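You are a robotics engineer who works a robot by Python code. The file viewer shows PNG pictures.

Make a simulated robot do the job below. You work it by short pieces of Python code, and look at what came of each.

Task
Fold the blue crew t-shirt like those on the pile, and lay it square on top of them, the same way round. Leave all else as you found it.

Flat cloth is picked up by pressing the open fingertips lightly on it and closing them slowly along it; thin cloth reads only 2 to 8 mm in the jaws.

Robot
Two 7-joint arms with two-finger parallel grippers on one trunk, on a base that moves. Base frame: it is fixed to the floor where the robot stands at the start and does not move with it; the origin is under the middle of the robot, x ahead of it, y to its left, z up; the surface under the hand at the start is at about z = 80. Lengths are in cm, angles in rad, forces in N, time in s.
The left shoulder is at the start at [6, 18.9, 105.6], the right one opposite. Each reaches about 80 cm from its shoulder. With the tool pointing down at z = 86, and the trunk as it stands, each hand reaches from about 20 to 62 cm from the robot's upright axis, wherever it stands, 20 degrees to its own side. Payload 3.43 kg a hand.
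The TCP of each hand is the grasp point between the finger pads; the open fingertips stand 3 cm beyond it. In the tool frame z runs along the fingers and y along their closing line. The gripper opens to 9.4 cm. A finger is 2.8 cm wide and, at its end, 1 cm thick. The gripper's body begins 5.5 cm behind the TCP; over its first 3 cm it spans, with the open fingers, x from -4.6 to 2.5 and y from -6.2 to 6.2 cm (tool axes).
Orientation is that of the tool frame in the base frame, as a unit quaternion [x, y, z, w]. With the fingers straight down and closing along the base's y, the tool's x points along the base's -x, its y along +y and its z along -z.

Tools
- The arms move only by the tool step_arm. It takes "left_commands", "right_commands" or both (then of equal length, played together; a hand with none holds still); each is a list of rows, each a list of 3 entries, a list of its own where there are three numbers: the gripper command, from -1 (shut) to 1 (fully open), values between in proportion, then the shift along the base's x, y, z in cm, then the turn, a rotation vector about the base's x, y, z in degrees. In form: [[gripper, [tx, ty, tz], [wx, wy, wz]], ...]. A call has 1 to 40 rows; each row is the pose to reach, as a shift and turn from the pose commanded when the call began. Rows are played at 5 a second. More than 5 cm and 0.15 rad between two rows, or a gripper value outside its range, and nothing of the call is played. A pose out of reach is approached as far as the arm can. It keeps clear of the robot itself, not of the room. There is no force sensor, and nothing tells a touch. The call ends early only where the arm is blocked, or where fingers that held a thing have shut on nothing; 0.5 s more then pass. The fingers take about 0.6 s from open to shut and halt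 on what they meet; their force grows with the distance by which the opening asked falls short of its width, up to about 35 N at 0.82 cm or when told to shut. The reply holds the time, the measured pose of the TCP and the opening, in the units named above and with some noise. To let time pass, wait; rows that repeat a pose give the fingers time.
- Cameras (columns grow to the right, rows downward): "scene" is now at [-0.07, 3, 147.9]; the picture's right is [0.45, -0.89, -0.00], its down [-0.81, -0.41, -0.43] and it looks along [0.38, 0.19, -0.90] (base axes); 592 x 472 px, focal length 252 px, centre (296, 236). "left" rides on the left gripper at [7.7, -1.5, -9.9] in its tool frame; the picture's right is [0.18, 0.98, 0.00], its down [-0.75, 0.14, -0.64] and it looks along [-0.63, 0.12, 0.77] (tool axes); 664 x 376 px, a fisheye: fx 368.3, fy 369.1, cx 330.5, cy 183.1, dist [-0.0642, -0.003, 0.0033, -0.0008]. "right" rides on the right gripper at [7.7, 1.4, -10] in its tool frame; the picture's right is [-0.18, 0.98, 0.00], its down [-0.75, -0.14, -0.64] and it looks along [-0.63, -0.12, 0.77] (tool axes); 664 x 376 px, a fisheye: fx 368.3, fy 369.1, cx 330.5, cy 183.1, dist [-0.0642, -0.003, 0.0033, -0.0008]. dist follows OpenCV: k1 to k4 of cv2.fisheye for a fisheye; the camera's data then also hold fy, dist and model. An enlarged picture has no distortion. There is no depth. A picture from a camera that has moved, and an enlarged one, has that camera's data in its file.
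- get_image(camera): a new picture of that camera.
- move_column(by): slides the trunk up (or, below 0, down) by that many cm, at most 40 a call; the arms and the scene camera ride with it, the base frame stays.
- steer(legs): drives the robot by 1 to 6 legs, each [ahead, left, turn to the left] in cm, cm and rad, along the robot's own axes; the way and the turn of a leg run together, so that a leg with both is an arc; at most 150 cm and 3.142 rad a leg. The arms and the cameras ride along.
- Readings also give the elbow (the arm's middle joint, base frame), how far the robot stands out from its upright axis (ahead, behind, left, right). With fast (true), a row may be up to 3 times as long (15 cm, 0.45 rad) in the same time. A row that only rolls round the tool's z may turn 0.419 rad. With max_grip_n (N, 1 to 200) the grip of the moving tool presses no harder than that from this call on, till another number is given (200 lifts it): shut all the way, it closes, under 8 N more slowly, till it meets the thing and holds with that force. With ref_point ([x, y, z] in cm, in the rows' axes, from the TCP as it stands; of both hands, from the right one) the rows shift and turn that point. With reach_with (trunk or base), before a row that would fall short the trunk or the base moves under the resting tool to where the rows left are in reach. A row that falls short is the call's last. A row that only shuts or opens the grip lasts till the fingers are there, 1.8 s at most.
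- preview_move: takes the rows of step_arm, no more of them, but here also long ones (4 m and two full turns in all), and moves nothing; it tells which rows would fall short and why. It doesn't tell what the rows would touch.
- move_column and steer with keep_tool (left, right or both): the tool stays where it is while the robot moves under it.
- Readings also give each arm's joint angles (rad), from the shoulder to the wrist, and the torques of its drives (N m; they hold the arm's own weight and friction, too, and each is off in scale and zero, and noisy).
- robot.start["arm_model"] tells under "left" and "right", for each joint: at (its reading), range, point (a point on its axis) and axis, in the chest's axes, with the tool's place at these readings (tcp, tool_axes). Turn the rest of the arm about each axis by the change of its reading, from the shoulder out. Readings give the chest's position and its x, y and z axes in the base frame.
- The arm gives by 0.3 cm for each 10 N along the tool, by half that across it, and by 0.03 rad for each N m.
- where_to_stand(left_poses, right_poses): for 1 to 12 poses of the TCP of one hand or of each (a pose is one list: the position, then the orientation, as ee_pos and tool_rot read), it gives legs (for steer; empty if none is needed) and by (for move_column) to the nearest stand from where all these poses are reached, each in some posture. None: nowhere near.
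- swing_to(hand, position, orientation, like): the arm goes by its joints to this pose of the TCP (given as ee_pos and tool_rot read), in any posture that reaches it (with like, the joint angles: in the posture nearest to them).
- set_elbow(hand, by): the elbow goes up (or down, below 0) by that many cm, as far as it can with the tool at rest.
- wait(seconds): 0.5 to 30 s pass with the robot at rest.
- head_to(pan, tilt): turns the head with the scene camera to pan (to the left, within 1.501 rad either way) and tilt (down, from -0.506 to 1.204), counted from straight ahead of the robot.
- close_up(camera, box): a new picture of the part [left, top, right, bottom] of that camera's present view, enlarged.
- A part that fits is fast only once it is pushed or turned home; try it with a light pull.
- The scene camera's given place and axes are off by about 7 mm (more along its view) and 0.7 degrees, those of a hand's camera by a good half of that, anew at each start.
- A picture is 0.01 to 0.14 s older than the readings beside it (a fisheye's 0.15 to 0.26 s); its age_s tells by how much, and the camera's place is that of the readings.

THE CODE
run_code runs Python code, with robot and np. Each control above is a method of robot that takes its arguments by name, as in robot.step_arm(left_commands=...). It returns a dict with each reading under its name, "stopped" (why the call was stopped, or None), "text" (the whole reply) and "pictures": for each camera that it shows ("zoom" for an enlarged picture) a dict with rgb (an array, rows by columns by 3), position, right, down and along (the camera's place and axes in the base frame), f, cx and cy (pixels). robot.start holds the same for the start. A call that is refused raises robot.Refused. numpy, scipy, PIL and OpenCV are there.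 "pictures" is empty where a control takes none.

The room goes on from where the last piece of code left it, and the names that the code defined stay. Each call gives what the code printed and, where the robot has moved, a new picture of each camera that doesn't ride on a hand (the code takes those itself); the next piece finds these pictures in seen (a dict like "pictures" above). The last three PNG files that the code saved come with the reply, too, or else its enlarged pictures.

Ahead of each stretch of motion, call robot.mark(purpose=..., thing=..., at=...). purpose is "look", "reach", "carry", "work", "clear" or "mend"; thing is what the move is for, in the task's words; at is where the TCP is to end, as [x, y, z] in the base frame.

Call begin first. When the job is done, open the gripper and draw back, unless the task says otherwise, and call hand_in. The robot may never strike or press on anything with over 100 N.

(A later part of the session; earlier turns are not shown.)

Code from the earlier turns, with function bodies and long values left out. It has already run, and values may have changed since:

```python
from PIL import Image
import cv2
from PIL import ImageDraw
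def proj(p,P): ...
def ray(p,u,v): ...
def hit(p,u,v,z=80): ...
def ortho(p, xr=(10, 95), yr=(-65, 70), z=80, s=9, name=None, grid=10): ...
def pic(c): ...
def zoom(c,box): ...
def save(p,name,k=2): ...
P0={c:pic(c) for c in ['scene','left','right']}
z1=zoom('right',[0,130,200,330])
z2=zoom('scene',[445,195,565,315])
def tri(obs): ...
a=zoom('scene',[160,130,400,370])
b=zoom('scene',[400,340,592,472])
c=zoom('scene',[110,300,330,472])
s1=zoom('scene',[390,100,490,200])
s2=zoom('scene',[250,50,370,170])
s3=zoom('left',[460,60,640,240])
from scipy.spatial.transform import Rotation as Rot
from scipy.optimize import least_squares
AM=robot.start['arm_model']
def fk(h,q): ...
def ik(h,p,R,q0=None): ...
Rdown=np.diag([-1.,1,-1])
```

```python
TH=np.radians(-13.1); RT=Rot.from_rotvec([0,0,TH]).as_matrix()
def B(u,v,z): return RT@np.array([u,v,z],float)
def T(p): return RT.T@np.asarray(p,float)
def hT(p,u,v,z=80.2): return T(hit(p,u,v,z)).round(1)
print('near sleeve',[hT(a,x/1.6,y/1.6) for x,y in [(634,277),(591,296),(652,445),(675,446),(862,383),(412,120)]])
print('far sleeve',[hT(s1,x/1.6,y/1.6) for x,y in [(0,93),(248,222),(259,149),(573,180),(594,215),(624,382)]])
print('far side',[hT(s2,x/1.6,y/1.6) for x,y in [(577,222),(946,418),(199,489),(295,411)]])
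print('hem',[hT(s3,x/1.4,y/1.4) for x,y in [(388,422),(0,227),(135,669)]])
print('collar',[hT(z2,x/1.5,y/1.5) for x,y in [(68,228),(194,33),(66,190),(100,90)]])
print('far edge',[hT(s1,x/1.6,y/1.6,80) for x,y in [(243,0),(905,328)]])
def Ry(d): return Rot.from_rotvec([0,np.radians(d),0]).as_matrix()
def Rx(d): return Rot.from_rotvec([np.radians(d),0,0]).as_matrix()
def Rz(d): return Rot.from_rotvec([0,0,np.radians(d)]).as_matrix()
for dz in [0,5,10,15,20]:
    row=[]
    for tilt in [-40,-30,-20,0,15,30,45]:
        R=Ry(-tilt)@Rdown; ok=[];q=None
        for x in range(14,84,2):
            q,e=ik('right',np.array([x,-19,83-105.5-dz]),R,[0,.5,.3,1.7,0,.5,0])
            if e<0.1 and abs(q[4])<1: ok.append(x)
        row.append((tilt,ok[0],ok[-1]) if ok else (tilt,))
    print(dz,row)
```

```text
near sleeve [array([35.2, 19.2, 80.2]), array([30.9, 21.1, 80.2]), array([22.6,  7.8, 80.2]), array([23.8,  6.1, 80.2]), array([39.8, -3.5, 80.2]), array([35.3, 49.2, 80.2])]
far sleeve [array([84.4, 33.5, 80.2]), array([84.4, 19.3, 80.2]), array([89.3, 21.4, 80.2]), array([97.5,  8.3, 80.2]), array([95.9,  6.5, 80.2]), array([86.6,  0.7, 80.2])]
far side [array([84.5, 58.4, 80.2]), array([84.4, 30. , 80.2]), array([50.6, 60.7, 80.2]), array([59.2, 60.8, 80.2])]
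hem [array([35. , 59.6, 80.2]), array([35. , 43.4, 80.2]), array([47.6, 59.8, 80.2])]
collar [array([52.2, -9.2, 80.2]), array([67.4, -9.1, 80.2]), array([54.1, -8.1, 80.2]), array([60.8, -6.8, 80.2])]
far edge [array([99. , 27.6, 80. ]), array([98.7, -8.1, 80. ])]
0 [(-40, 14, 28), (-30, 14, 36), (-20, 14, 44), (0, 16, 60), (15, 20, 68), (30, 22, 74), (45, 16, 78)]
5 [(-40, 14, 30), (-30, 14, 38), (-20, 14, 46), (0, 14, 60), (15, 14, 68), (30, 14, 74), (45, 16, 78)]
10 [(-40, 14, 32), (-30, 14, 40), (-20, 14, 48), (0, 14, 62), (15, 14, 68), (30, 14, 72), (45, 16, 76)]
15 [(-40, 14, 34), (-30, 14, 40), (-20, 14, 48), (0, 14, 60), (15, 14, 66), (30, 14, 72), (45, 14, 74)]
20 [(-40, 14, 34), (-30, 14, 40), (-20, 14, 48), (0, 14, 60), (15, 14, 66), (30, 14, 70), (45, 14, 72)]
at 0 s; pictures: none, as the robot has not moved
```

```python
S=dict(robot.start)
def upd(r):
    global S
    S.update({k:v for k,v in r.items() if k!='pictures'})
    if r.get('stopped'): print('STOPPED',r['stopped'])
    return r
def show():
    x,y,h=S['robot x, y, heading']
    print('t',S['time_s'],'base uv',T([x,y,0])[:2].round(1),'head',round(np.degrees(h-TH),1),'chest z',S['chest position'][2],'out',S['stands out'])
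    for k in ['left','right']:
        print(k,T(S[k+'_ee_pos']).round(2),'w',S[k+'_gripper_width'],'q',np.round(S[k+'_joint angles'],2),'tau',S[k+'_joint torques'])
def leg_to(u,v,hd=0):
    x,y,h=S['robot x, y, heading']; d=B(u,v,0)-np.array([x,y,0]); dth=TH+np.radians(hd)-h
    l=Rot.from_rotvec([0,0,-h-dth/2]).apply(d)/np.sinc(dth/2/np.pi)
    return [float(l[0]),float(l[1]),float(dth)]
def orthoT(p,ur=(15,105),vr=(-65,75),z=80.2,s=9,name=None,grid=10,marks=()):
    q=dict(p)
    for k in ['position','right','down','along']: q[k]=T(p[k])
    img=ortho(q,ur,vr,z,s,name,grid)
    if name and len(marks):
        im=Image.open(name); d=ImageDraw.Draw(im)
        for m in marks:
            if len(m)==2 and np.isscalar(m[0]):
                c,r=(vr[1]-m[1])*s,(ur[1]-m[0])*s; d.ellipse([c-3,r-3,c+3,r+3],outline=(0,255,0))
            else: d.line([((vr[1]-k[1])*s,(ur[1]-k[0])*s) for k in m],fill=(0,255,0))
        im.save(name)
    return img
robot.mark(purpose='reach',thing='near sleeve and hem corner of the blue t-shirt',at=B(26,10,83).tolist())
upd(robot.steer(legs=[leg_to(0.5,33)]))
upd(robot.head_to(pan=-0.1,tilt=1.0))
show()
P1={c:pic(c) for c in ['scene','left','right']}
orthoT(P1['scene'],name='o1.png')
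save(P1['left'],'l.png',1.5); save(P1['right'],'r.png',1.5)
```

```text
t 3.7 base uv [ 0.5 33.3] head -0.1 chest z 105.5 out [49.0, 23.0, 29.0, 28.0]
left [44.53 56.97 99.9 ] w 9.41 q [ 0.11  0.26  0.22  1.72 -0.    0.95 -0.12] tau [1.39, -7.29, -8.68, -5.77, -0.22, 0.01, 0.08]
right [35.05 28.4  94.32] w 9.41 q [-0.44  0.13  0.32  2.02  0.01  0.66  0.43] tau [0.68, -7.11, -6.51, -4.29, 0.06, 0.06, -0.07]
at 4 s; pictures: scene, o1.png, l.png, r.png
```

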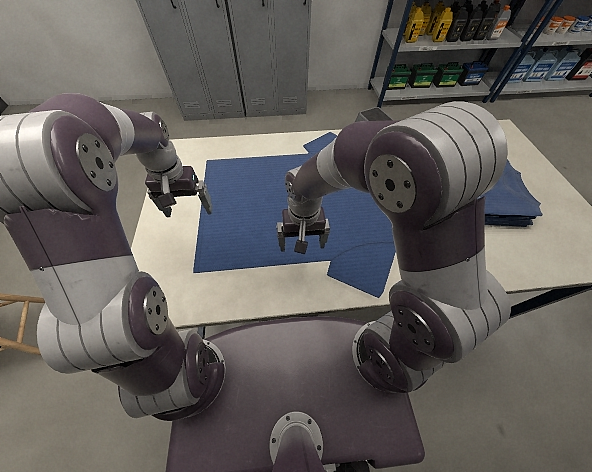

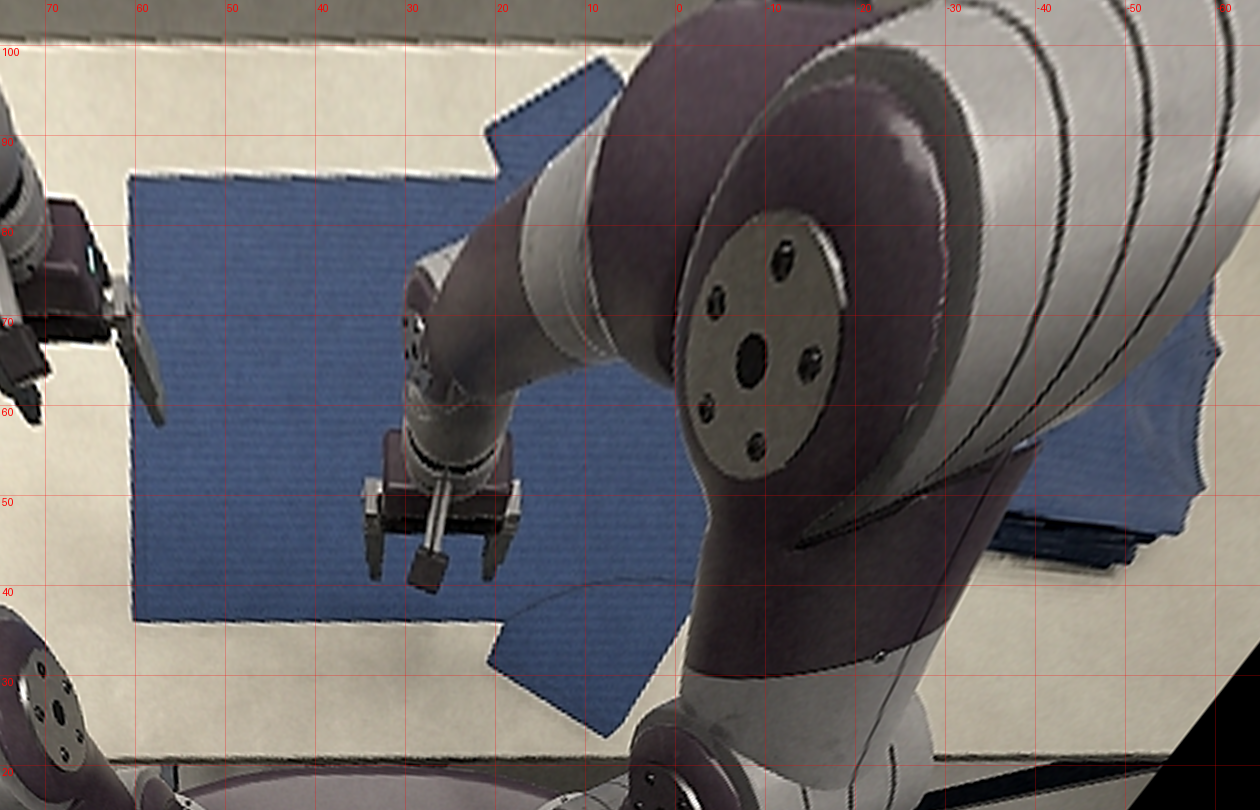

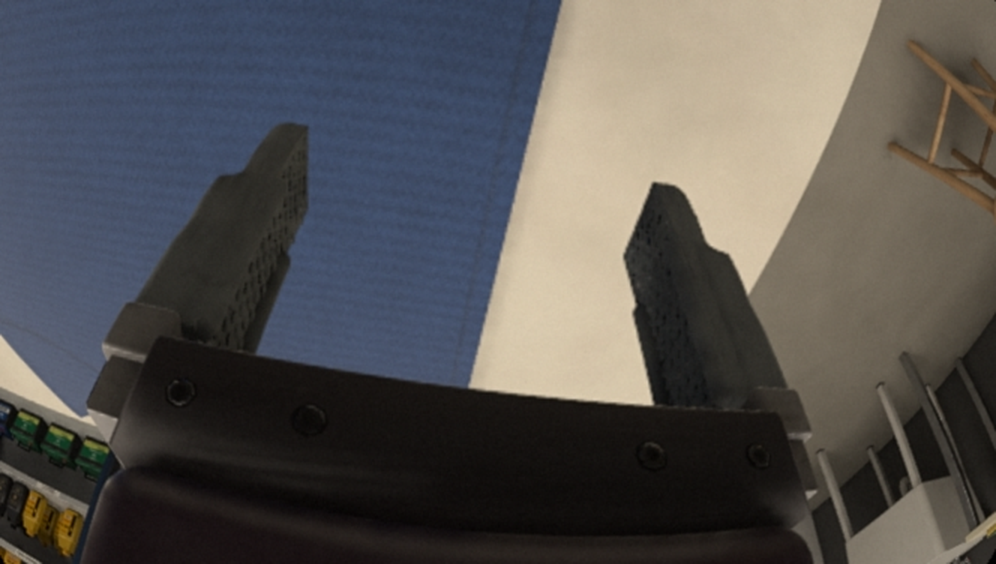

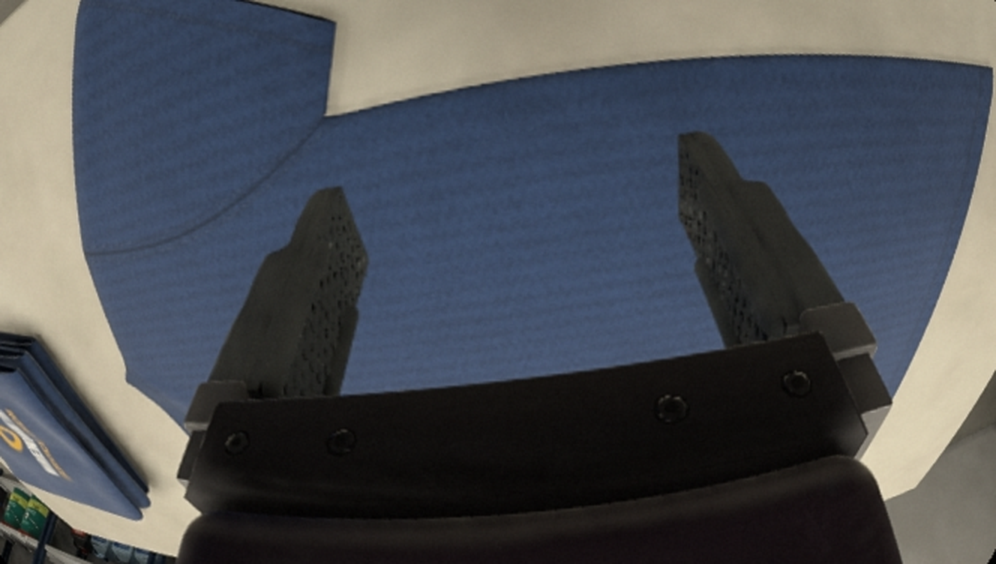

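```python
t1=zoom('scene',[470,150,560,240]); save(t1,'z1.png',1.6)
t2=zoom('right',[0,210,150,360]); save(t2,'z2.png',1.4)
orthoT(P1['right'],ur=(20,70),vr=(-30,70),s=12,name='o1.png',grid=5)
def corner(p,u,v,w=4):
    g=cv2.cvtColor(p['rgb'],cv2.COLOR_RGB2GRAY).astype(np.float32)
    c=np.array([[[u,v]]],np.float32); cv2.cornerSubPix(g,c,(w,w),(-1,-1),(3,40,0.01)); return c[0,0]
for nm,(u0,v0),(u1,v1) in [('armpit',(542,80),(217,78)),('cuff',(573,36),(223,14))]:
    c0=corner(P0['right'],u0,v0); c1=corner(P1['right'],u1,v1)
    X,e=tri([(P0['right'],*c0),(P1['right'],*c1)]); print(nm,c0,c1,T(X).round(2),e)
```

```text
armpit [541.2279   79.59672] [216.23706  76.91761] [35.61 19.84 80.12] [0.02, 0.02]
cuff [573.4481   35.89928] [223.8439    14.654026] [31.09 21.87 80.31] [0.05, 0.05]
at 4 s; pictures: z1.png, z2.png, o1.png
```

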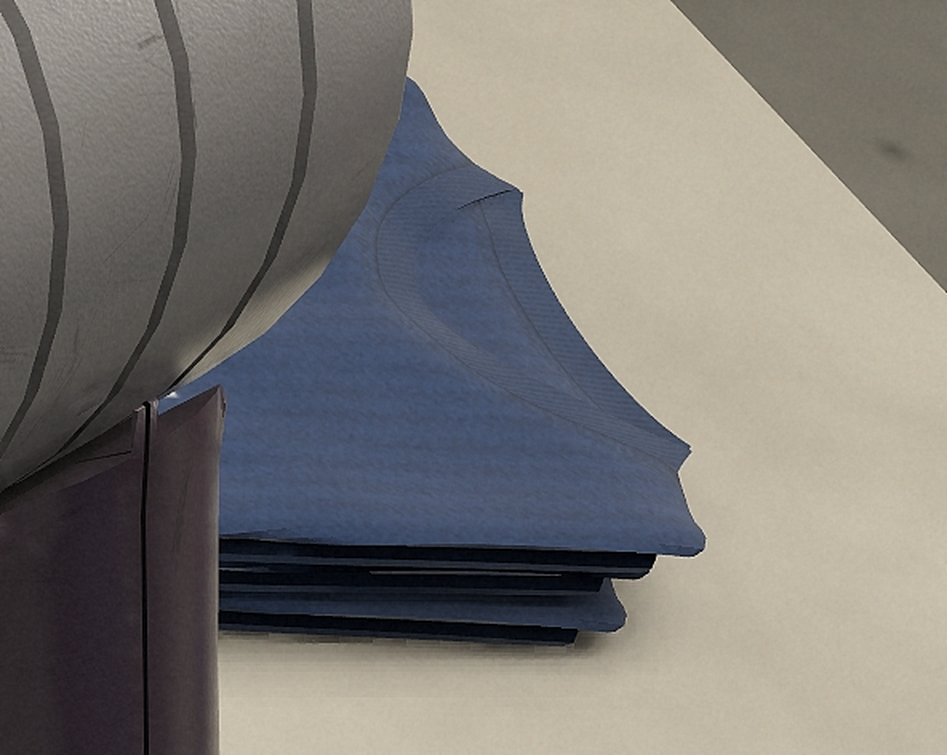

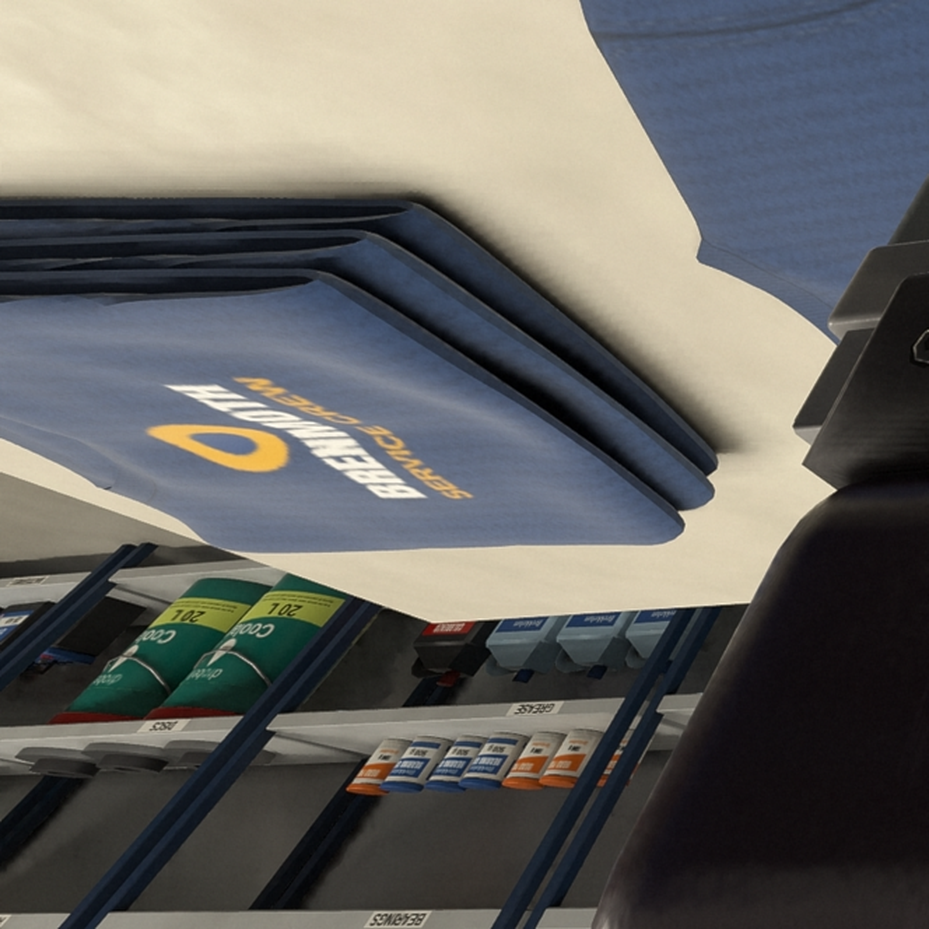

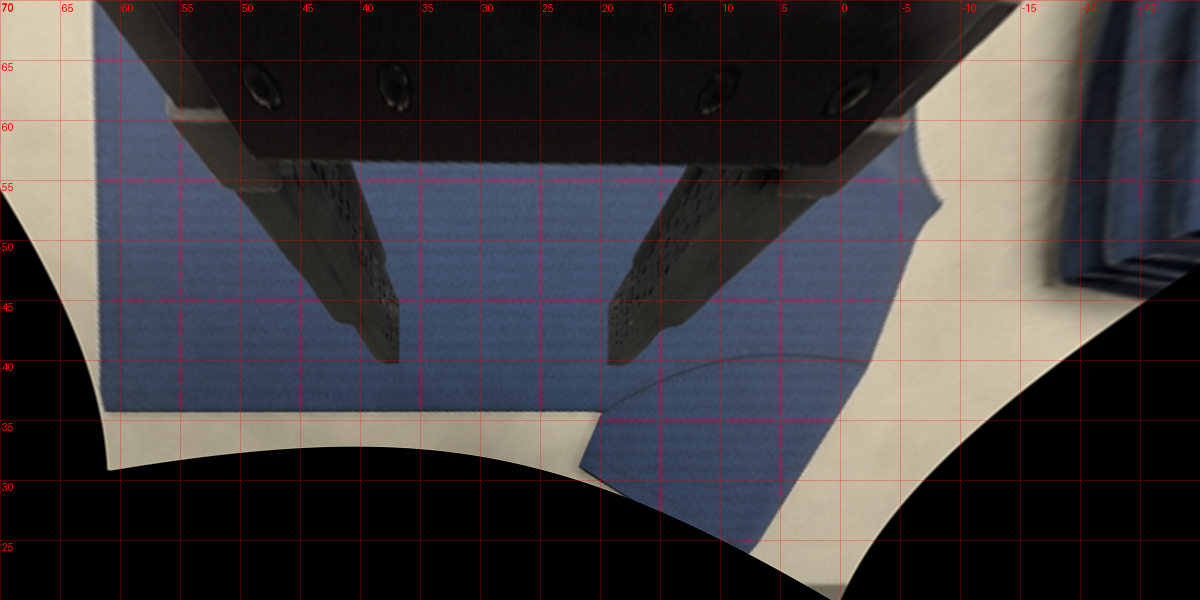

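```python
for nm,o in [('near fold corner',[(z1,655/1.5,349/1.5),(t2,316/1.4,277/1.4)]),('H top',[(z1,296/1.5,452/1.5),(t2,163/1.4,385/1.4)]),('B bottom',[(z1,523/1.5,633/1.5),(t2,427/1.4,498/1.4)]),('W top',[(z1,411/1.5,456/1.5),(t2,232/1.4,378/1.4)]),('logo tip',[(z1,197/1.5,510/1.5),(t2,144/1.4,431/1.4)]),
  ('far collar corner',[(z1,150/1.5,665/1.5),(t2,215/1.4,545/1.4),(t1,410/1.6,78/1.6)])]:
    X,e=tri(o); print(nm,T(X).round(2),e)
print('far fold corner',[hT(t2,683/1.4,528/1.4,z) for z in (83.5,84,84.5)])
for z in (84,84.5,85): print('collar end',[hT(t1,x/1.6,y/1.6,z) for x,y in [(410,78),(522,192),(690,447),(704,548),(220,538)]])
print('bottom hem',hT(t1,575/1.6,644/1.6,80),hT(t1,220/1.6,637/1.6,80),'bottom fold',hT(t2,415/1.4,201/1.4,80.5),hT(t2,717/1.4,462/1.4,80.5))
orthoT(t2,ur=(35,85),vr=(-62,-10),z=84.7,s=16,name='o1.png',grid=5)
orthoT(t1,ur=(35,85),vr=(-62,-10),z=84.7,s=16,name='o2.png',grid=5)
```

```text
near fold corner [ 46.47 -18.34  84.51] [0.02, 0.02]
H top [ 51.94 -33.53  84.93] [0.03, 0.03]
B bottom [ 64.93 -32.44  85.16] [0.01, 0.01]
W top [ 51.97 -29.41  84.97] [0.02, 0.02]
logo tip [ 55.54 -39.79  85.02] [0.1, 0.1]
far collar corner [ 68.79 -53.08  85.05] [0.37, 0.04, 0.33]
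far fold corner [array([ 75.7, -25.5,  83.5]), array([ 74.5, -24.1,  84. ]), array([ 73.4, -22.8,  84.5])]
collar end [array([ 69.6, -54.7,  84. ]), array([ 62.2, -55.5,  84. ]), array([ 47.9, -53.9,  84. ]), array([ 43.1, -51.2,  84. ]), array([ 45.5, -32.9,  84. ])]
collar end [array([ 69.1, -54.1,  84.5]), array([ 61.7, -54.9,  84.5]), array([ 47.6, -53.2,  84.5]), array([ 42.8, -50.6,  84.5]), array([ 45.2, -32.4,  84.5])]
collar end [array([ 68.6, -53.4,  85. ]), array([ 61.3, -54.2,  85. ]), array([ 47.2, -52.5,  85. ]), array([ 42.5, -49.9,  85. ]), array([ 44.8, -31.9,  85. ])]
bottom hem [ 41.7 -48.4  80. ] [ 43.4 -34.5  80. ] bottom fold [ 46.3 -17.6  80.5] [ 72.9 -22.8  80.5]
at 4 s; pictures: o1.png, o2.png
```

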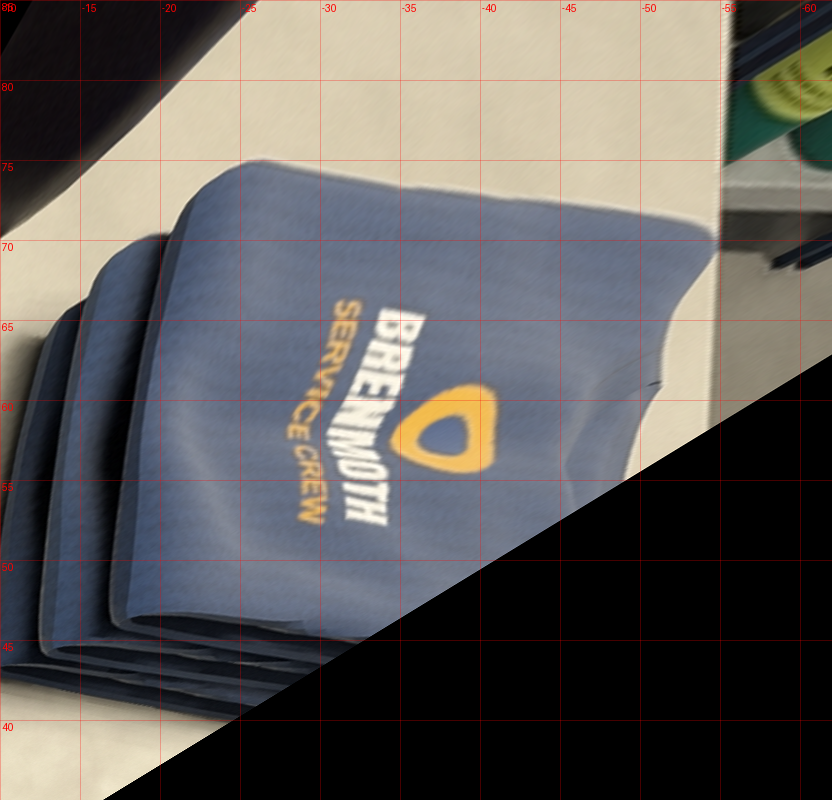

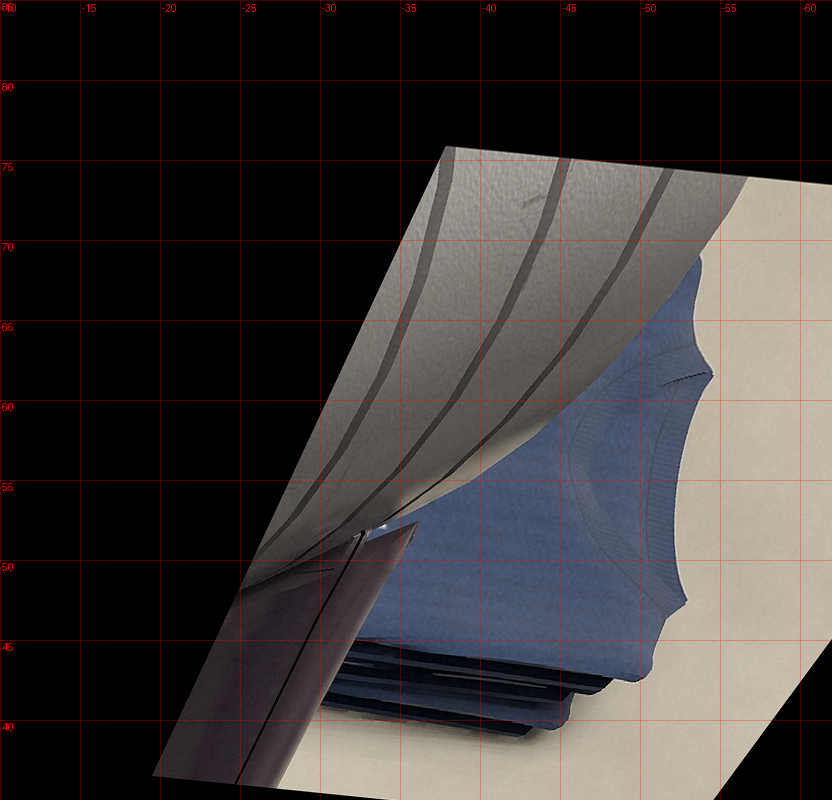

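```python
from scipy.interpolate import PchipInterpolator
def Rst(s): return RT@Rx(s[5])@Ry(-s[4])@Rz(s[3])@Rdown
CMD={}; ST={}
def sync(h,yaw=None):
    CMD[h]=(np.array(S[h+'_ee_pos'],float),Rot.from_quat(S[h+'_tool_rot']).as_matrix())
    M=RT.T@CMD[h][1]@Rdown.T; e=Rot.from_matrix(M).as_euler('XYZ',degrees=True)
    y=e[2]; ref=yaw if yaw is not None else (ST[h][3] if h in ST else 0); y+=360*round((ref-y)/360)
    w=ST[h][6] if h in ST else S[h+'_gripper_width']
    ST[h]=np.r_[T(CMD[h][0]),y,-e[1],e[0],w]
def path(h,keys,ts=None,n=None,ease=True):
    K=np.vstack([ST[h]]+[np.array(k,float) for k in keys])
    if ts is None: ts=np.linspace(0,1,len(K))
    else: ts=np.r_[0,ts]/ts[-1]
    t=np.arange(1,n+1)/n
    if ease: t=0.5*t+0.5*(0.5-0.5*np.cos(np.pi*t))
    return PchipInterpolator(ts,K,axis=0)(t)
def rows(h,P):
    p0,R0=CMD[h]; out=[]
    for s in P:
        g=float(np.clip(s[6]/4.7-1,-1,1))
        out.append([g,(B(*s[:3])-p0).round(3).tolist(),np.degrees(Rot.from_matrix(Rst(s)@R0.T).as_rotvec()).round(3).tolist()])
    return out
def go(L=None,R=None,preview=False,**kw):
    a={}
    if L is not None: a['left_commands']=rows('left',L)
    if R is not None: a['right_commands']=rows('right',R)
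    if preview:
        r=robot.preview_move(**a); print(r['text']); return r
    r=upd(robot.step_arm(**a,**kw))
    for h,P in (('left',L),('right',R)):
        if P is not None:
            ST[h]=np.array(P[-1],float); CMD[h]=(B(*P[-1][:3]),Rst(P[-1]))
            if r.get('stopped'): sync(h)
    return r
sync('left'); sync('right'); print(ST)
L=path('left',[[38.3,58.1,90,-90,0,0,4.0]],n=15)
R=path('right',[[27.9,10.9,90,58.7,0,0,4.0]],n=15)
r=go(L,R,preview=True)
robot.mark(purpose='reach',thing='near sleeve and hem corner of the blue t-shirt',at=B(27.9,10.9,83).tolist())
r=go(L,R); show(); print(r['pictures'].keys())
P2={c:pic(c) for c in ['left','right']}
save(P2['left'],'l.png',1.5); save(P2['right'],'r.png',1.5)
```

```text
{'left': array([ 4.45253981e+01,  5.69744445e+01,  9.99000000e+01, -2.25876165e-01,
       -2.27794344e-01, -2.57004771e-02,  9.41000000e+00]), 'right': array([35.05438097, 28.40431613, 94.32      ,  0.12824011, -0.15336372,
        0.32815482,  9.41      ])}
every row is in reach
t 8.4 base uv [ 0.5 33.3] head -0.1 chest z 105.5 out [43.0, 23.0, 35.0, 31.0]
left [38.25 58.08 90.13] w 3.89 q [ 0.17  0.2   0.43  1.97  0.    0.55 -1.74] tau [1.41, -6.15, -8.01, -4.48, -0.26, 0.0, 0.08]
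right [27.76 10.85 90.09] w 3.89 q [ 0.19 -0.06  0.48  2.35  0.01  0.37 -1.22] tau [0.18, -4.86, -5.8, -2.66, 0.03, -0.01, -0.06]
dict_keys([])
at 8 s; pictures: scene, l.png, r.png
```

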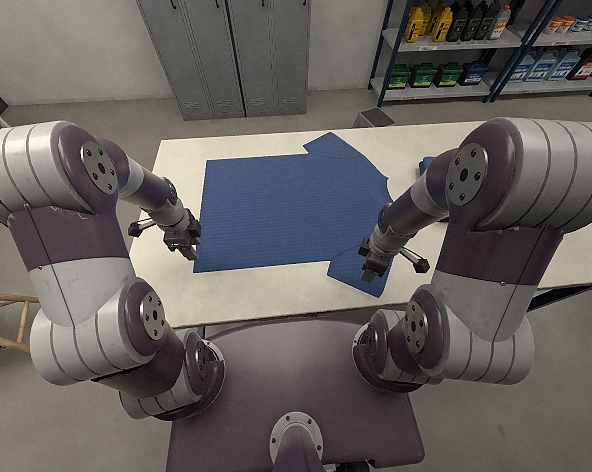

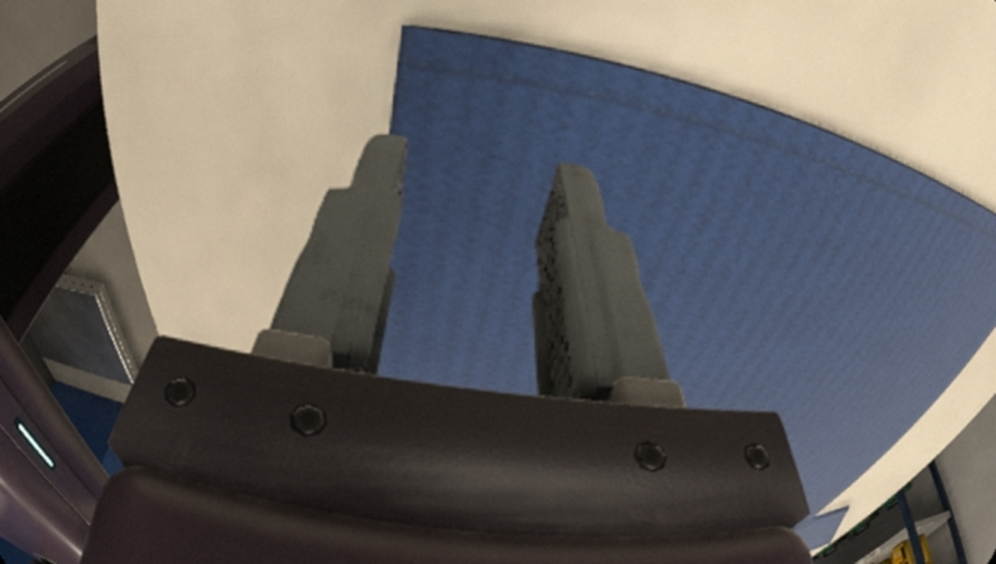

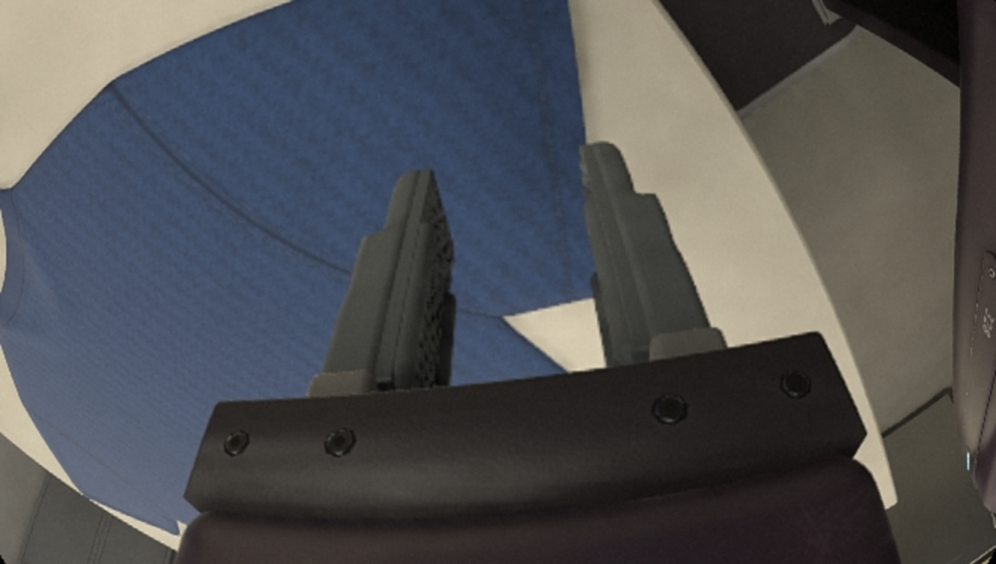

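```python
c1=zoom('left',[0,60,200,376]); Image.fromarray(c1['rgb']).rotate(180).resize((996,996)).save('z1.png')
c2=zoom('right',[440,0,664,376]); Image.fromarray(c2['rgb']).rotate(180).resize((996,996)).save('z2.png')
print(c1['rgb'].shape,c2['rgb'].shape)
def tips(h,s=None):
    s=ST[h] if s is None else s; Rm=RT.T@Rst(s); out=[]
    for sg in (-1,1):
        c=[s[:3]+Rm@np.array([x,sg*(s[6]/2+y),3]) for x,y in [(-1.4,0),(1.4,0),(1.4,1),(-1.4,1),(-1.4,0)]]
        out.append([k[:2] for k in c])
    return out
orthoT(P2['left'],ur=(28,52),vr=(46,70),s=25,name='o1.png',grid=2,marks=tips('left'))
orthoT(P2['right'],ur=(18,42),vr=(0,24),s=25,name='o2.png',grid=2,marks=tips('right'))
def cat(names,out):
    ims=[Image.open(n) for n in names]; W=sum(i.width for i in ims); H=max(i.height for i in ims)
    o=Image.new('RGB',(W,H)); x=0
    for i in ims: o.paste(i,(x,0)); x+=i.width
    o.save(out)
    import os
    for n in names: os.remove(n)
cat(['o1.png','o2.png'],'o.png')
```

```text
(664, 664, 3) (664, 664, 3)
at 8 s; pictures: z1.png, z2.png, o.png
```

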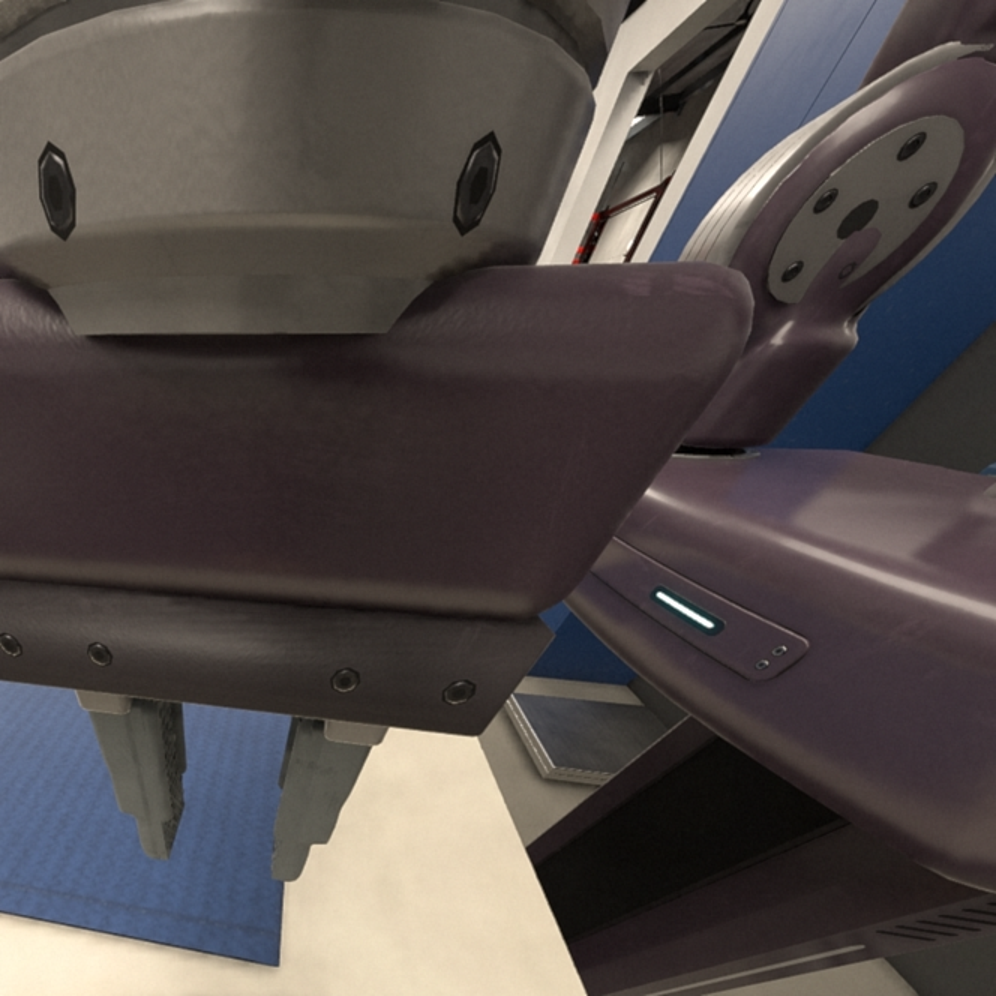

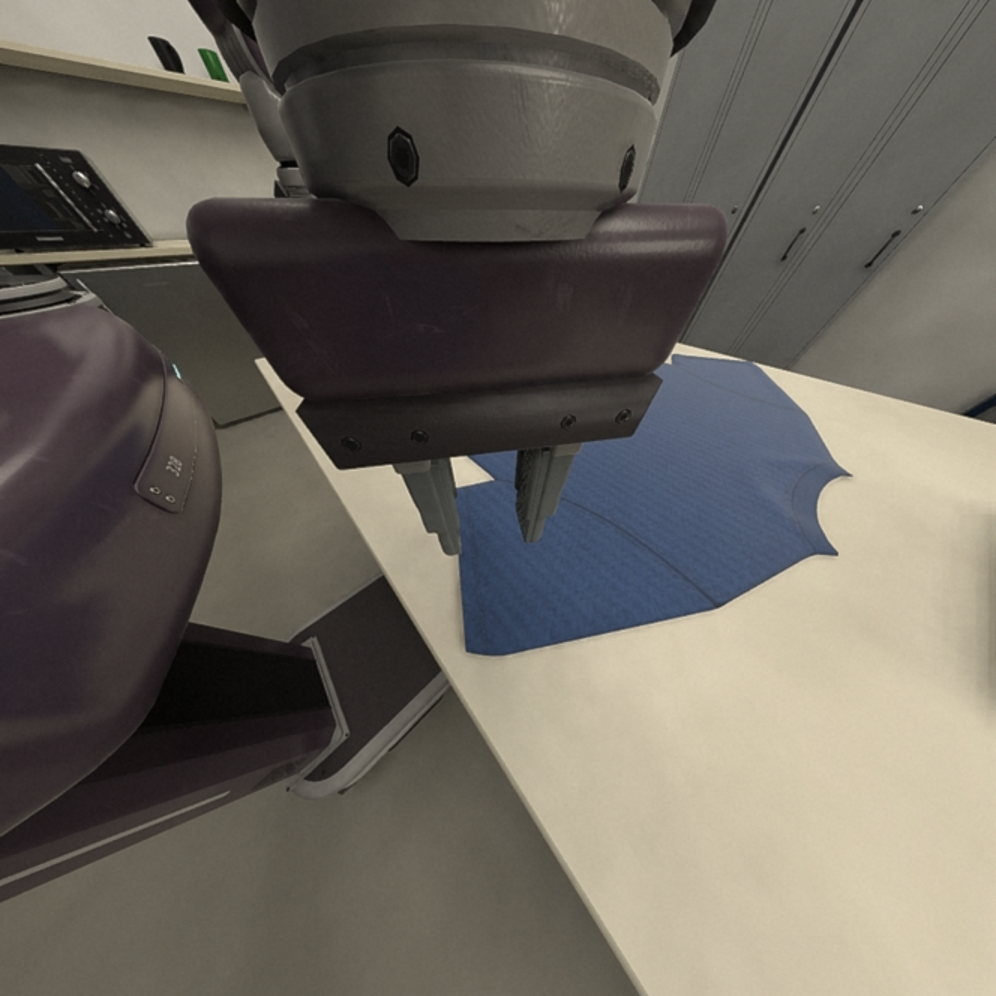

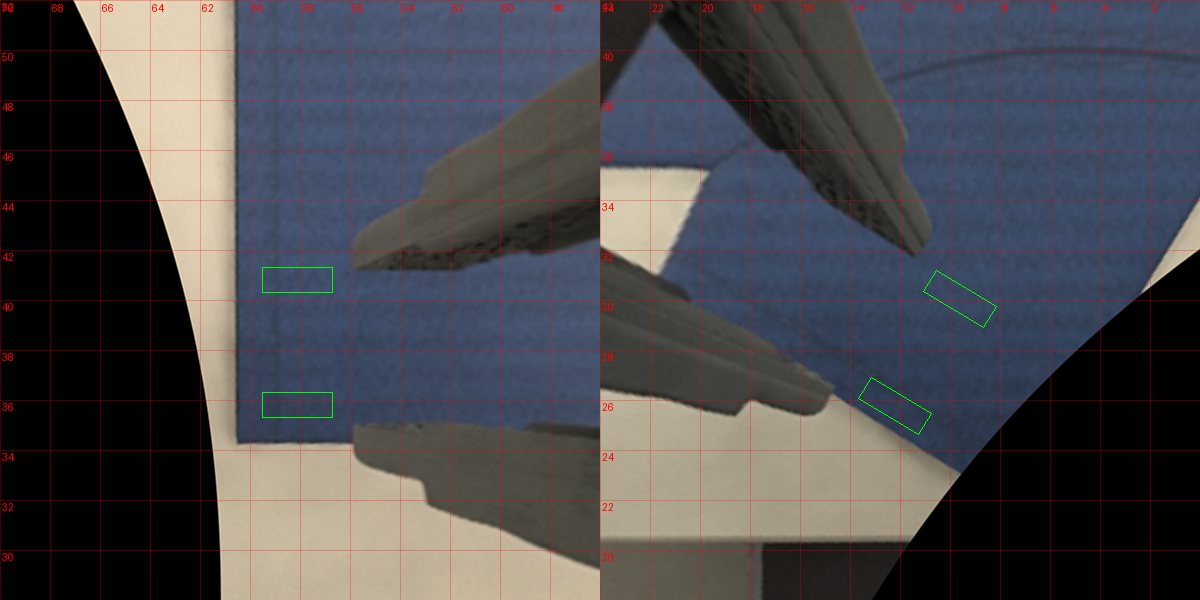

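```python
def rT(p,x,y): return T(p['position']),T(ray(p,663.5-x/1.5,663.5-y/1.5))
for x,y in [(600,638),(700,720),(800,790),(900,853),(990,890)]:
    o,d=rT(c1,x,y); print('L',[(o+d*(u-o[0])/d[0]).round(1) for u in (15,12,8)])
for x,y in [(215,540),(186,630),(130,735),(60,795)]:
    o,d=rT(c2,x,y); print('R',[(o+d*(u-o[0])/d[0]).round(1) for u in (15,12,8,0)])
for x,y in [(310,640),(340,740),(383,577),(445,672)]:
    o,d=rT(c2,x,y); print('base',[(o+d*(z-o[2])/d[2]).round(1) for z in (15,20,25)])
def tipview(h,name):
    p=zoom(h,[230,40,450,200]); im=Image.fromarray(p['rgb']); d=ImageDraw.Draw(im)
    Rm=Rot.from_quat(S[h+'_tool_rot']).as_matrix(); w=S[h+'_gripper_width']
    for sg in (-1,1):
        c=np.array([np.array(S[h+'_ee_pos'])+Rm@np.array([x,sg*(w/2+y),z]) for x,y,z in [(1.4,1,1),(1.4,1,3),(1.4,0,3),(1.4,0,1),(1.4,0,3),(-1.4,0,3),(-1.4,0,1)]])
        u,v=proj(p,c); d.line(list(zip(u,v)),fill=(0,255,0))
    im.save(name); return p
tl=tipview('left','a.png'); tr=tipview('right','b.png'); cat(['a.png','b.png'],'o.png')
```

```text
L [array([15. , 37.5, 87.3]), array([12. , 33.6, 85.5]), array([ 8. , 28.4, 83.2])]
L [array([15. , 47. , 87.8]), array([12. , 44.4, 86.2]), array([ 8. , 40.9, 83.9])]
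L [array([15. , 52.2, 88.5]), array([12. , 50.3, 86.9]), array([ 8. , 47.8, 84.8])]
L [array([15. , 55.4, 89. ]), array([12. , 54. , 87.5]), array([ 8. , 52.1, 85.5])]
L [array([15. , 57.1, 89.7]), array([12. , 55.9, 88.3]), array([ 8. , 54.3, 86.4])]
R [array([15. , 20.5, 88.5]), array([12. , 26.8, 83.9]), array([ 8. , 35.2, 77.7]), array([ 0. , 52. , 65.3])]
R [array([15. , 14.1, 90.3]), array([12. , 17.8, 86.3]), array([ 8. , 22.7, 81.1]), array([ 0. , 32.5, 70.6])]
R [array([15. , 10.6, 91.7]), array([12. , 12.8, 88.4]), array([ 8. , 15.9, 83.9]), array([ 0. , 21.9, 75. ])]
R [array([15. ,  9.6, 92.8]), array([12. , 11.5, 89.9]), array([ 8., 14., 86.]), array([ 0. , 18.9, 78.2])]
base [array([-13.2,  54.3,  15. ]), array([-11.1,  51.4,  20. ]), array([-9. , 48.5, 25. ])]
base [array([-13.7,  25.1,  15. ]), array([-11.6,  24. ,  20. ]), array([-9.4, 22.8, 25. ])]
base [array([12.7, 58.1, 15. ]), array([13.3, 55. , 20. ]), array([13.9, 51.9, 25. ])]
base [array([14. , 18.9, 15. ]), array([14.5, 18.1, 20. ]), array([15. , 17.3, 25. ])]
at 8 s; pictures: o.png
```

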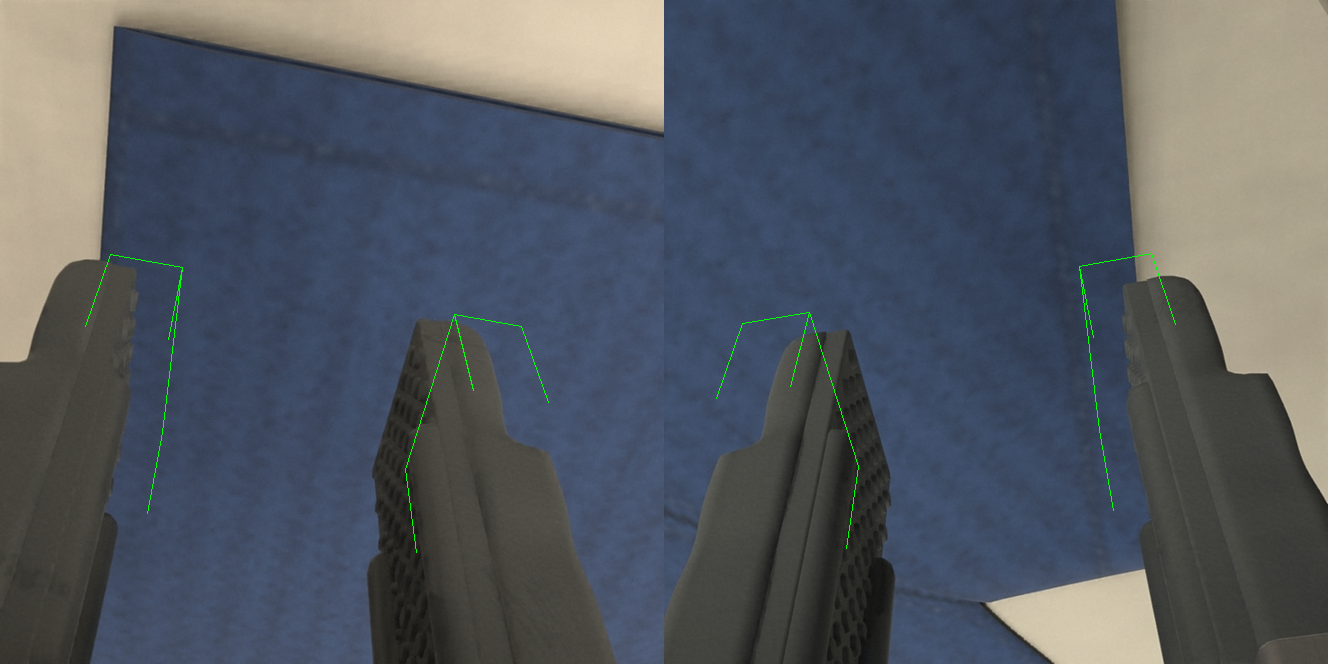

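```python
OFF={'left':np.array([0.05,0.55,0]),'right':np.array([0.2,-0.55,0])}
def fix(p,h):
    p=dict(p); p['position']=p['position']+Rot.from_quat(S[h+'_tool_rot']).as_matrix()@OFF[h]; return p
def hp(h): return fix(pic(h),h)
def hz(h,box): return fix(zoom(h,box),h)
def jz(h):
    q=np.array(S[h+'_joint angles']); p=fk(h,q)[0]
    return np.array([(fk(h,q+1e-4*np.eye(7)[i])[0]-p)[2]/1e-4/100 for i in range(7)])
def tq(h): return np.array(S[h+'_joint torques'])
L=path('left',[[37.8,58.4,83.7,-90,0,0,4.0]],n=6)
R=path('right',[[28.15,10.75,83.7,58.7,0,0,4.0]],n=6)
go(L,R); show()
t0={h:tq(h) for h in ST}
def force(h):
    J=jz(h)[1:4]; return float(-(tq(h)-t0[h])[1:4]@J/(J@J))
print(jz('left').round(2),jz('right').round(2))
def step(dl,dr):
    l=ST['left'].copy(); r=ST['right'].copy(); l[2]+=dl; r[2]+=dr
    go(np.array([l]),np.array([r]))
    print([(h,round(ST[h][2],2),S[h+'_ee_pos'][2],round(force(h),1),(tq(h)-t0[h])[1:4].round(2)) for h in ST])
step(-.4,-.4); step(-.3,-.3)
tipview('left','a.png'); tipview('right','b.png'); cat(['a.png','b.png'],'o.png')
```

```text
t 10.1 base uv [ 0.5 33.3] head -0.1 chest z 105.5 out [42.0, 23.0, 35.0, 32.0]
left [37.69 58.36 83.8 ] w 3.89 q [ 0.18  0.32  0.52  1.95  0.    0.35 -1.76] tau [1.25, -6.87, -7.68, -3.64, -0.29, -0.06, 0.13]
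right [28.01 10.7  83.78] w 3.89 q [ 0.19  0.11  0.63  2.27  0.01  0.13 -1.23] tau [-0.25, -5.93, -5.76, -1.62, -0.1, -0.07, -0.05]
[ 0.   -0.32 -0.27 -0.13  0.   -0.   -0.  ] [-0.   -0.22 -0.2  -0.07  0.   -0.   -0.  ]
[('left', np.float64(83.3), 83.42, -1.3, array([-0.61, -0.3 ,  0.19])), ('right', np.float64(83.3), 83.35, 0.3, array([ 0.04,  0.14, -0.1 ]))]
[('left', np.float64(83.0), 83.13, 0.6, array([-0.22,  0.35,  0.66])), ('right', np.float64(83.0), 83.25, 4.6, array([0.64, 1.16, 0.79]))]
at 11 s; pictures: scene, o.png
```

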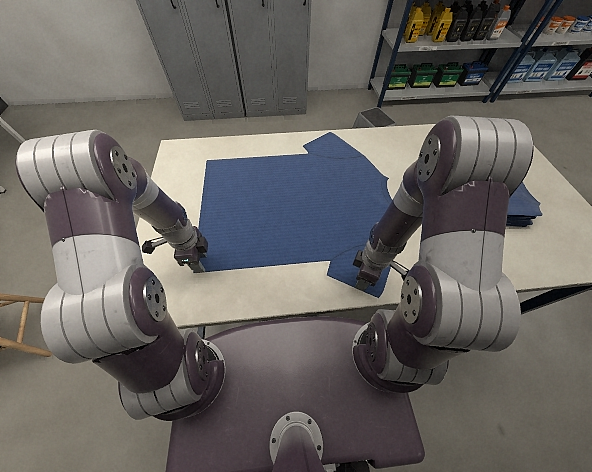

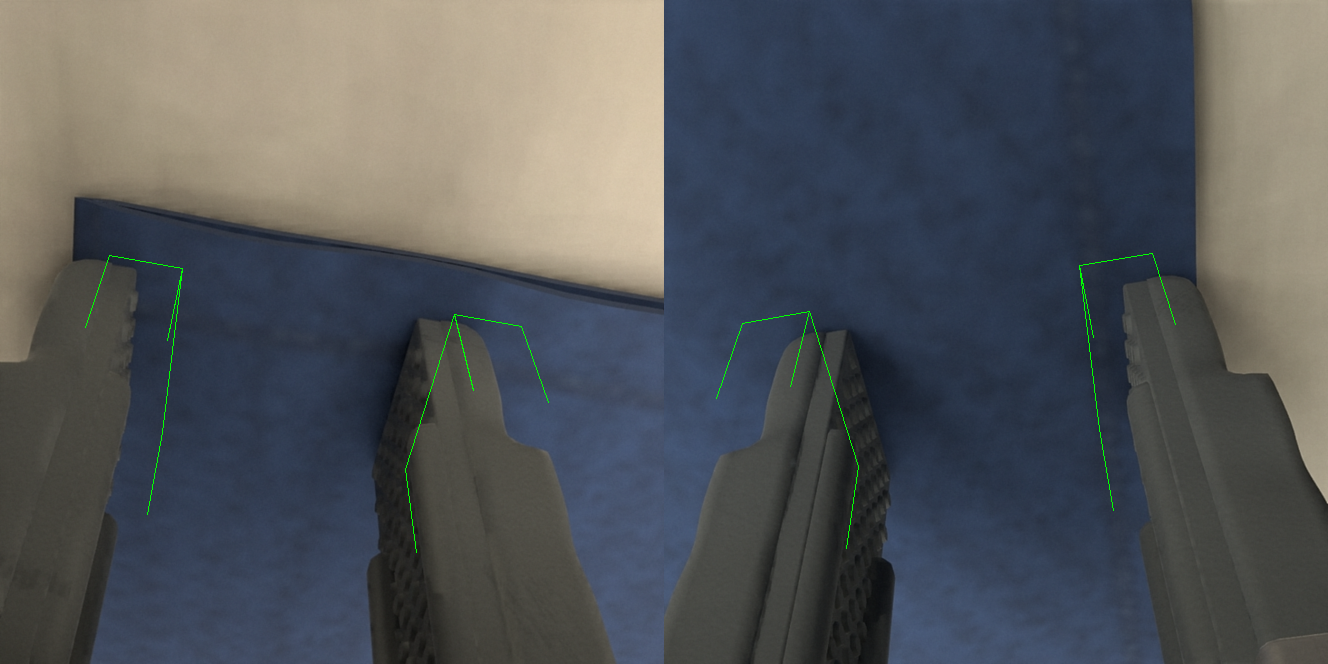

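```python
step(-.2,0)
robot.mark(purpose='reach',thing='near sleeve and hem corner of the blue t-shirt',at=B(29.6,9.9,83).tolist())
L=path('left',[[39.4,58.4,82.8,-90,0,0,0]],n=9,ease=False)
R=path('right',[[29.5,9.9,83.0,58.7,0,0,0]],n=9,ease=False)
L=np.vstack([L,L[-1]]); R=np.vstack([R,R[-1]])
go(L,R); show(); print([force(h) for h in ST])
def hv(name='o.png',box=[170,0,500,260]):
    for h,n in (('left','a.png'),('right','b.png')):
        p=zoom(h,box); Image.fromarray(p['rgb']).rotate(180).save(n)
    cat(['a.png','b.png'],name)
hv()
```

```text
[('left', np.float64(82.8), 83.07, 4.9, array([1.44, 1.4 , 0.72])), ('right', np.float64(83.0), 83.25, 4.4, array([0.64, 1.12, 0.69]))]
t 13.8 base uv [ 0.5 33.3] head -0.1 chest z 105.51 out [44.0, 23.0, 35.0, 32.0]
left [39.28 58.37 83.09] w 0.4 q [ 0.18  0.37  0.52  1.89 -0.01  0.36 -1.74] tau [1.01, -6.07, -7.36, -3.67, -0.24, -0.09, 0.08]
right [29.33  9.86 83.25] w 0.59 q [ 0.22  0.16  0.62  2.21  0.04  0.15 -1.28] tau [0.69, -5.09, -5.76, -1.95, -0.06, -0.25, 0.0]
[1.7245998319408633, 1.656138880661632]
at 14 s; pictures: scene, o.png
```

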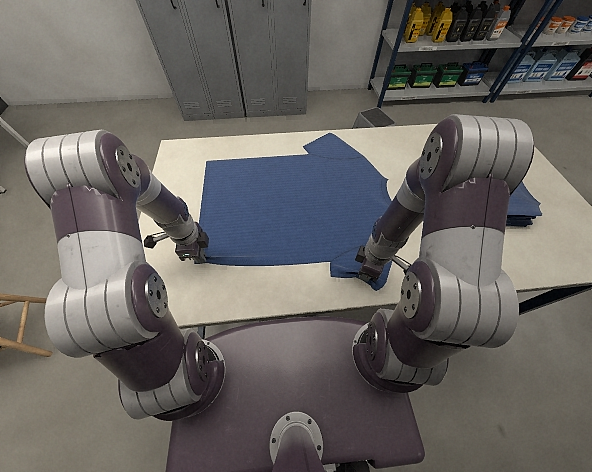

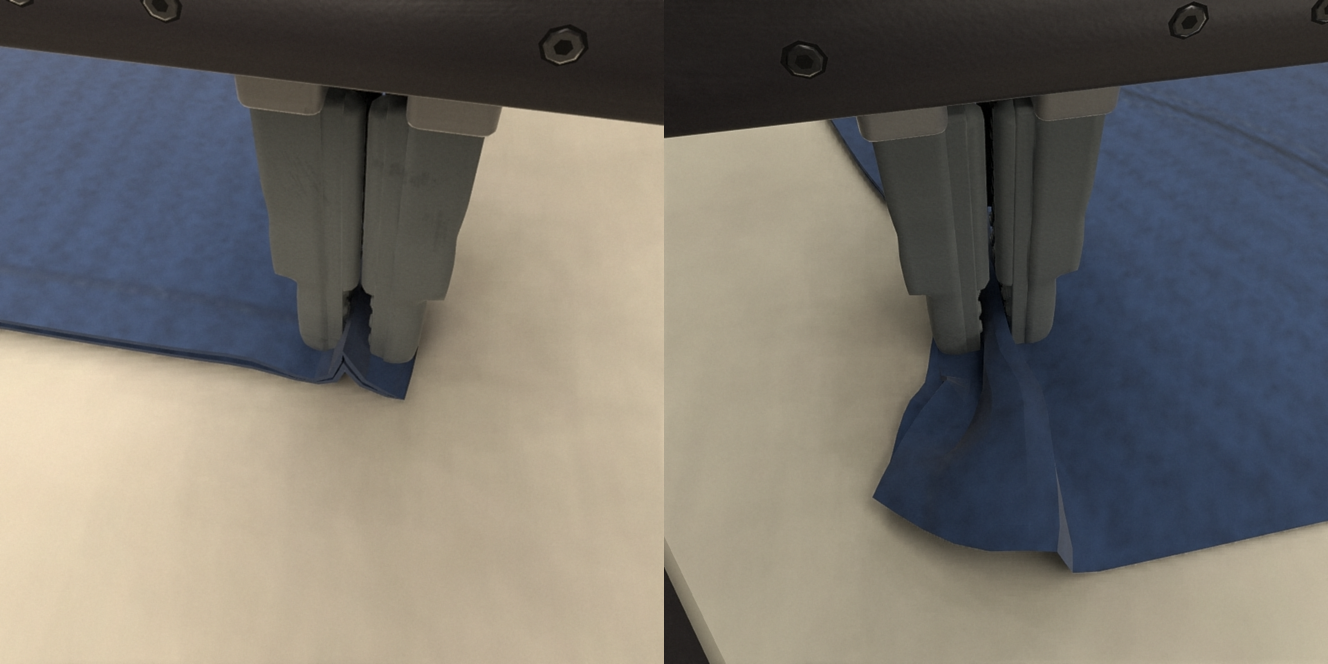

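```python
robot.mark(purpose='work',thing='fold the near side of the blue t-shirt',at=B(62.7,9.8,84.5).tolist())
def arc(um,u0,v,yaw0,yaw1,ph,k=0.85,z0=83.2,z1=84.2,p0=0,p1=0):
    ph=np.radians(ph); d=um-u0; f=(1-np.cos(ph))/2
    return np.stack([um-d*np.cos(ph),v+0*ph,z0+(z1-z0)*f+k*abs(d)*np.sin(ph),yaw0+(yaw1-yaw0)*f,p0+(p1-p0)*f,0*ph,0*ph],1)
n=16; t=np.arange(1,n+1)/n; ph=115*(0.5*t+0.25*(1-np.cos(np.pi*t)))
L=arc(45.35,39.6,58.4,-90,-90,ph); R=arc(46.3,29.7,9.8,58.7,121,ph)
go(L,R); show()
hv(box=[0,0,664,376])
save(zoom('scene',[150,100,450,320]),'s.png',1.8)
```

```text
t 17.2 base uv [ 0.5 33.3] head -0.1 chest z 105.52 out [56.0, 23.0, 35.0, 35.0]
left [47.36 58.39 88.51] w 0.4 q [ 0.14  0.48  0.35  1.63 -0.    0.68 -1.71] tau [1.52, -9.39, -8.87, -4.72, -0.27, -0.04, 0.06]
right [51.28  9.73 97.12] w 0.36 q [ 0.11  0.54  0.09  1.53 -0.    0.96 -1.85] tau [0.7, -12.64, -8.61, -4.98, -0.1, 0.06, -0.1]
at 17 s; pictures: scene, o.png, s.png
```

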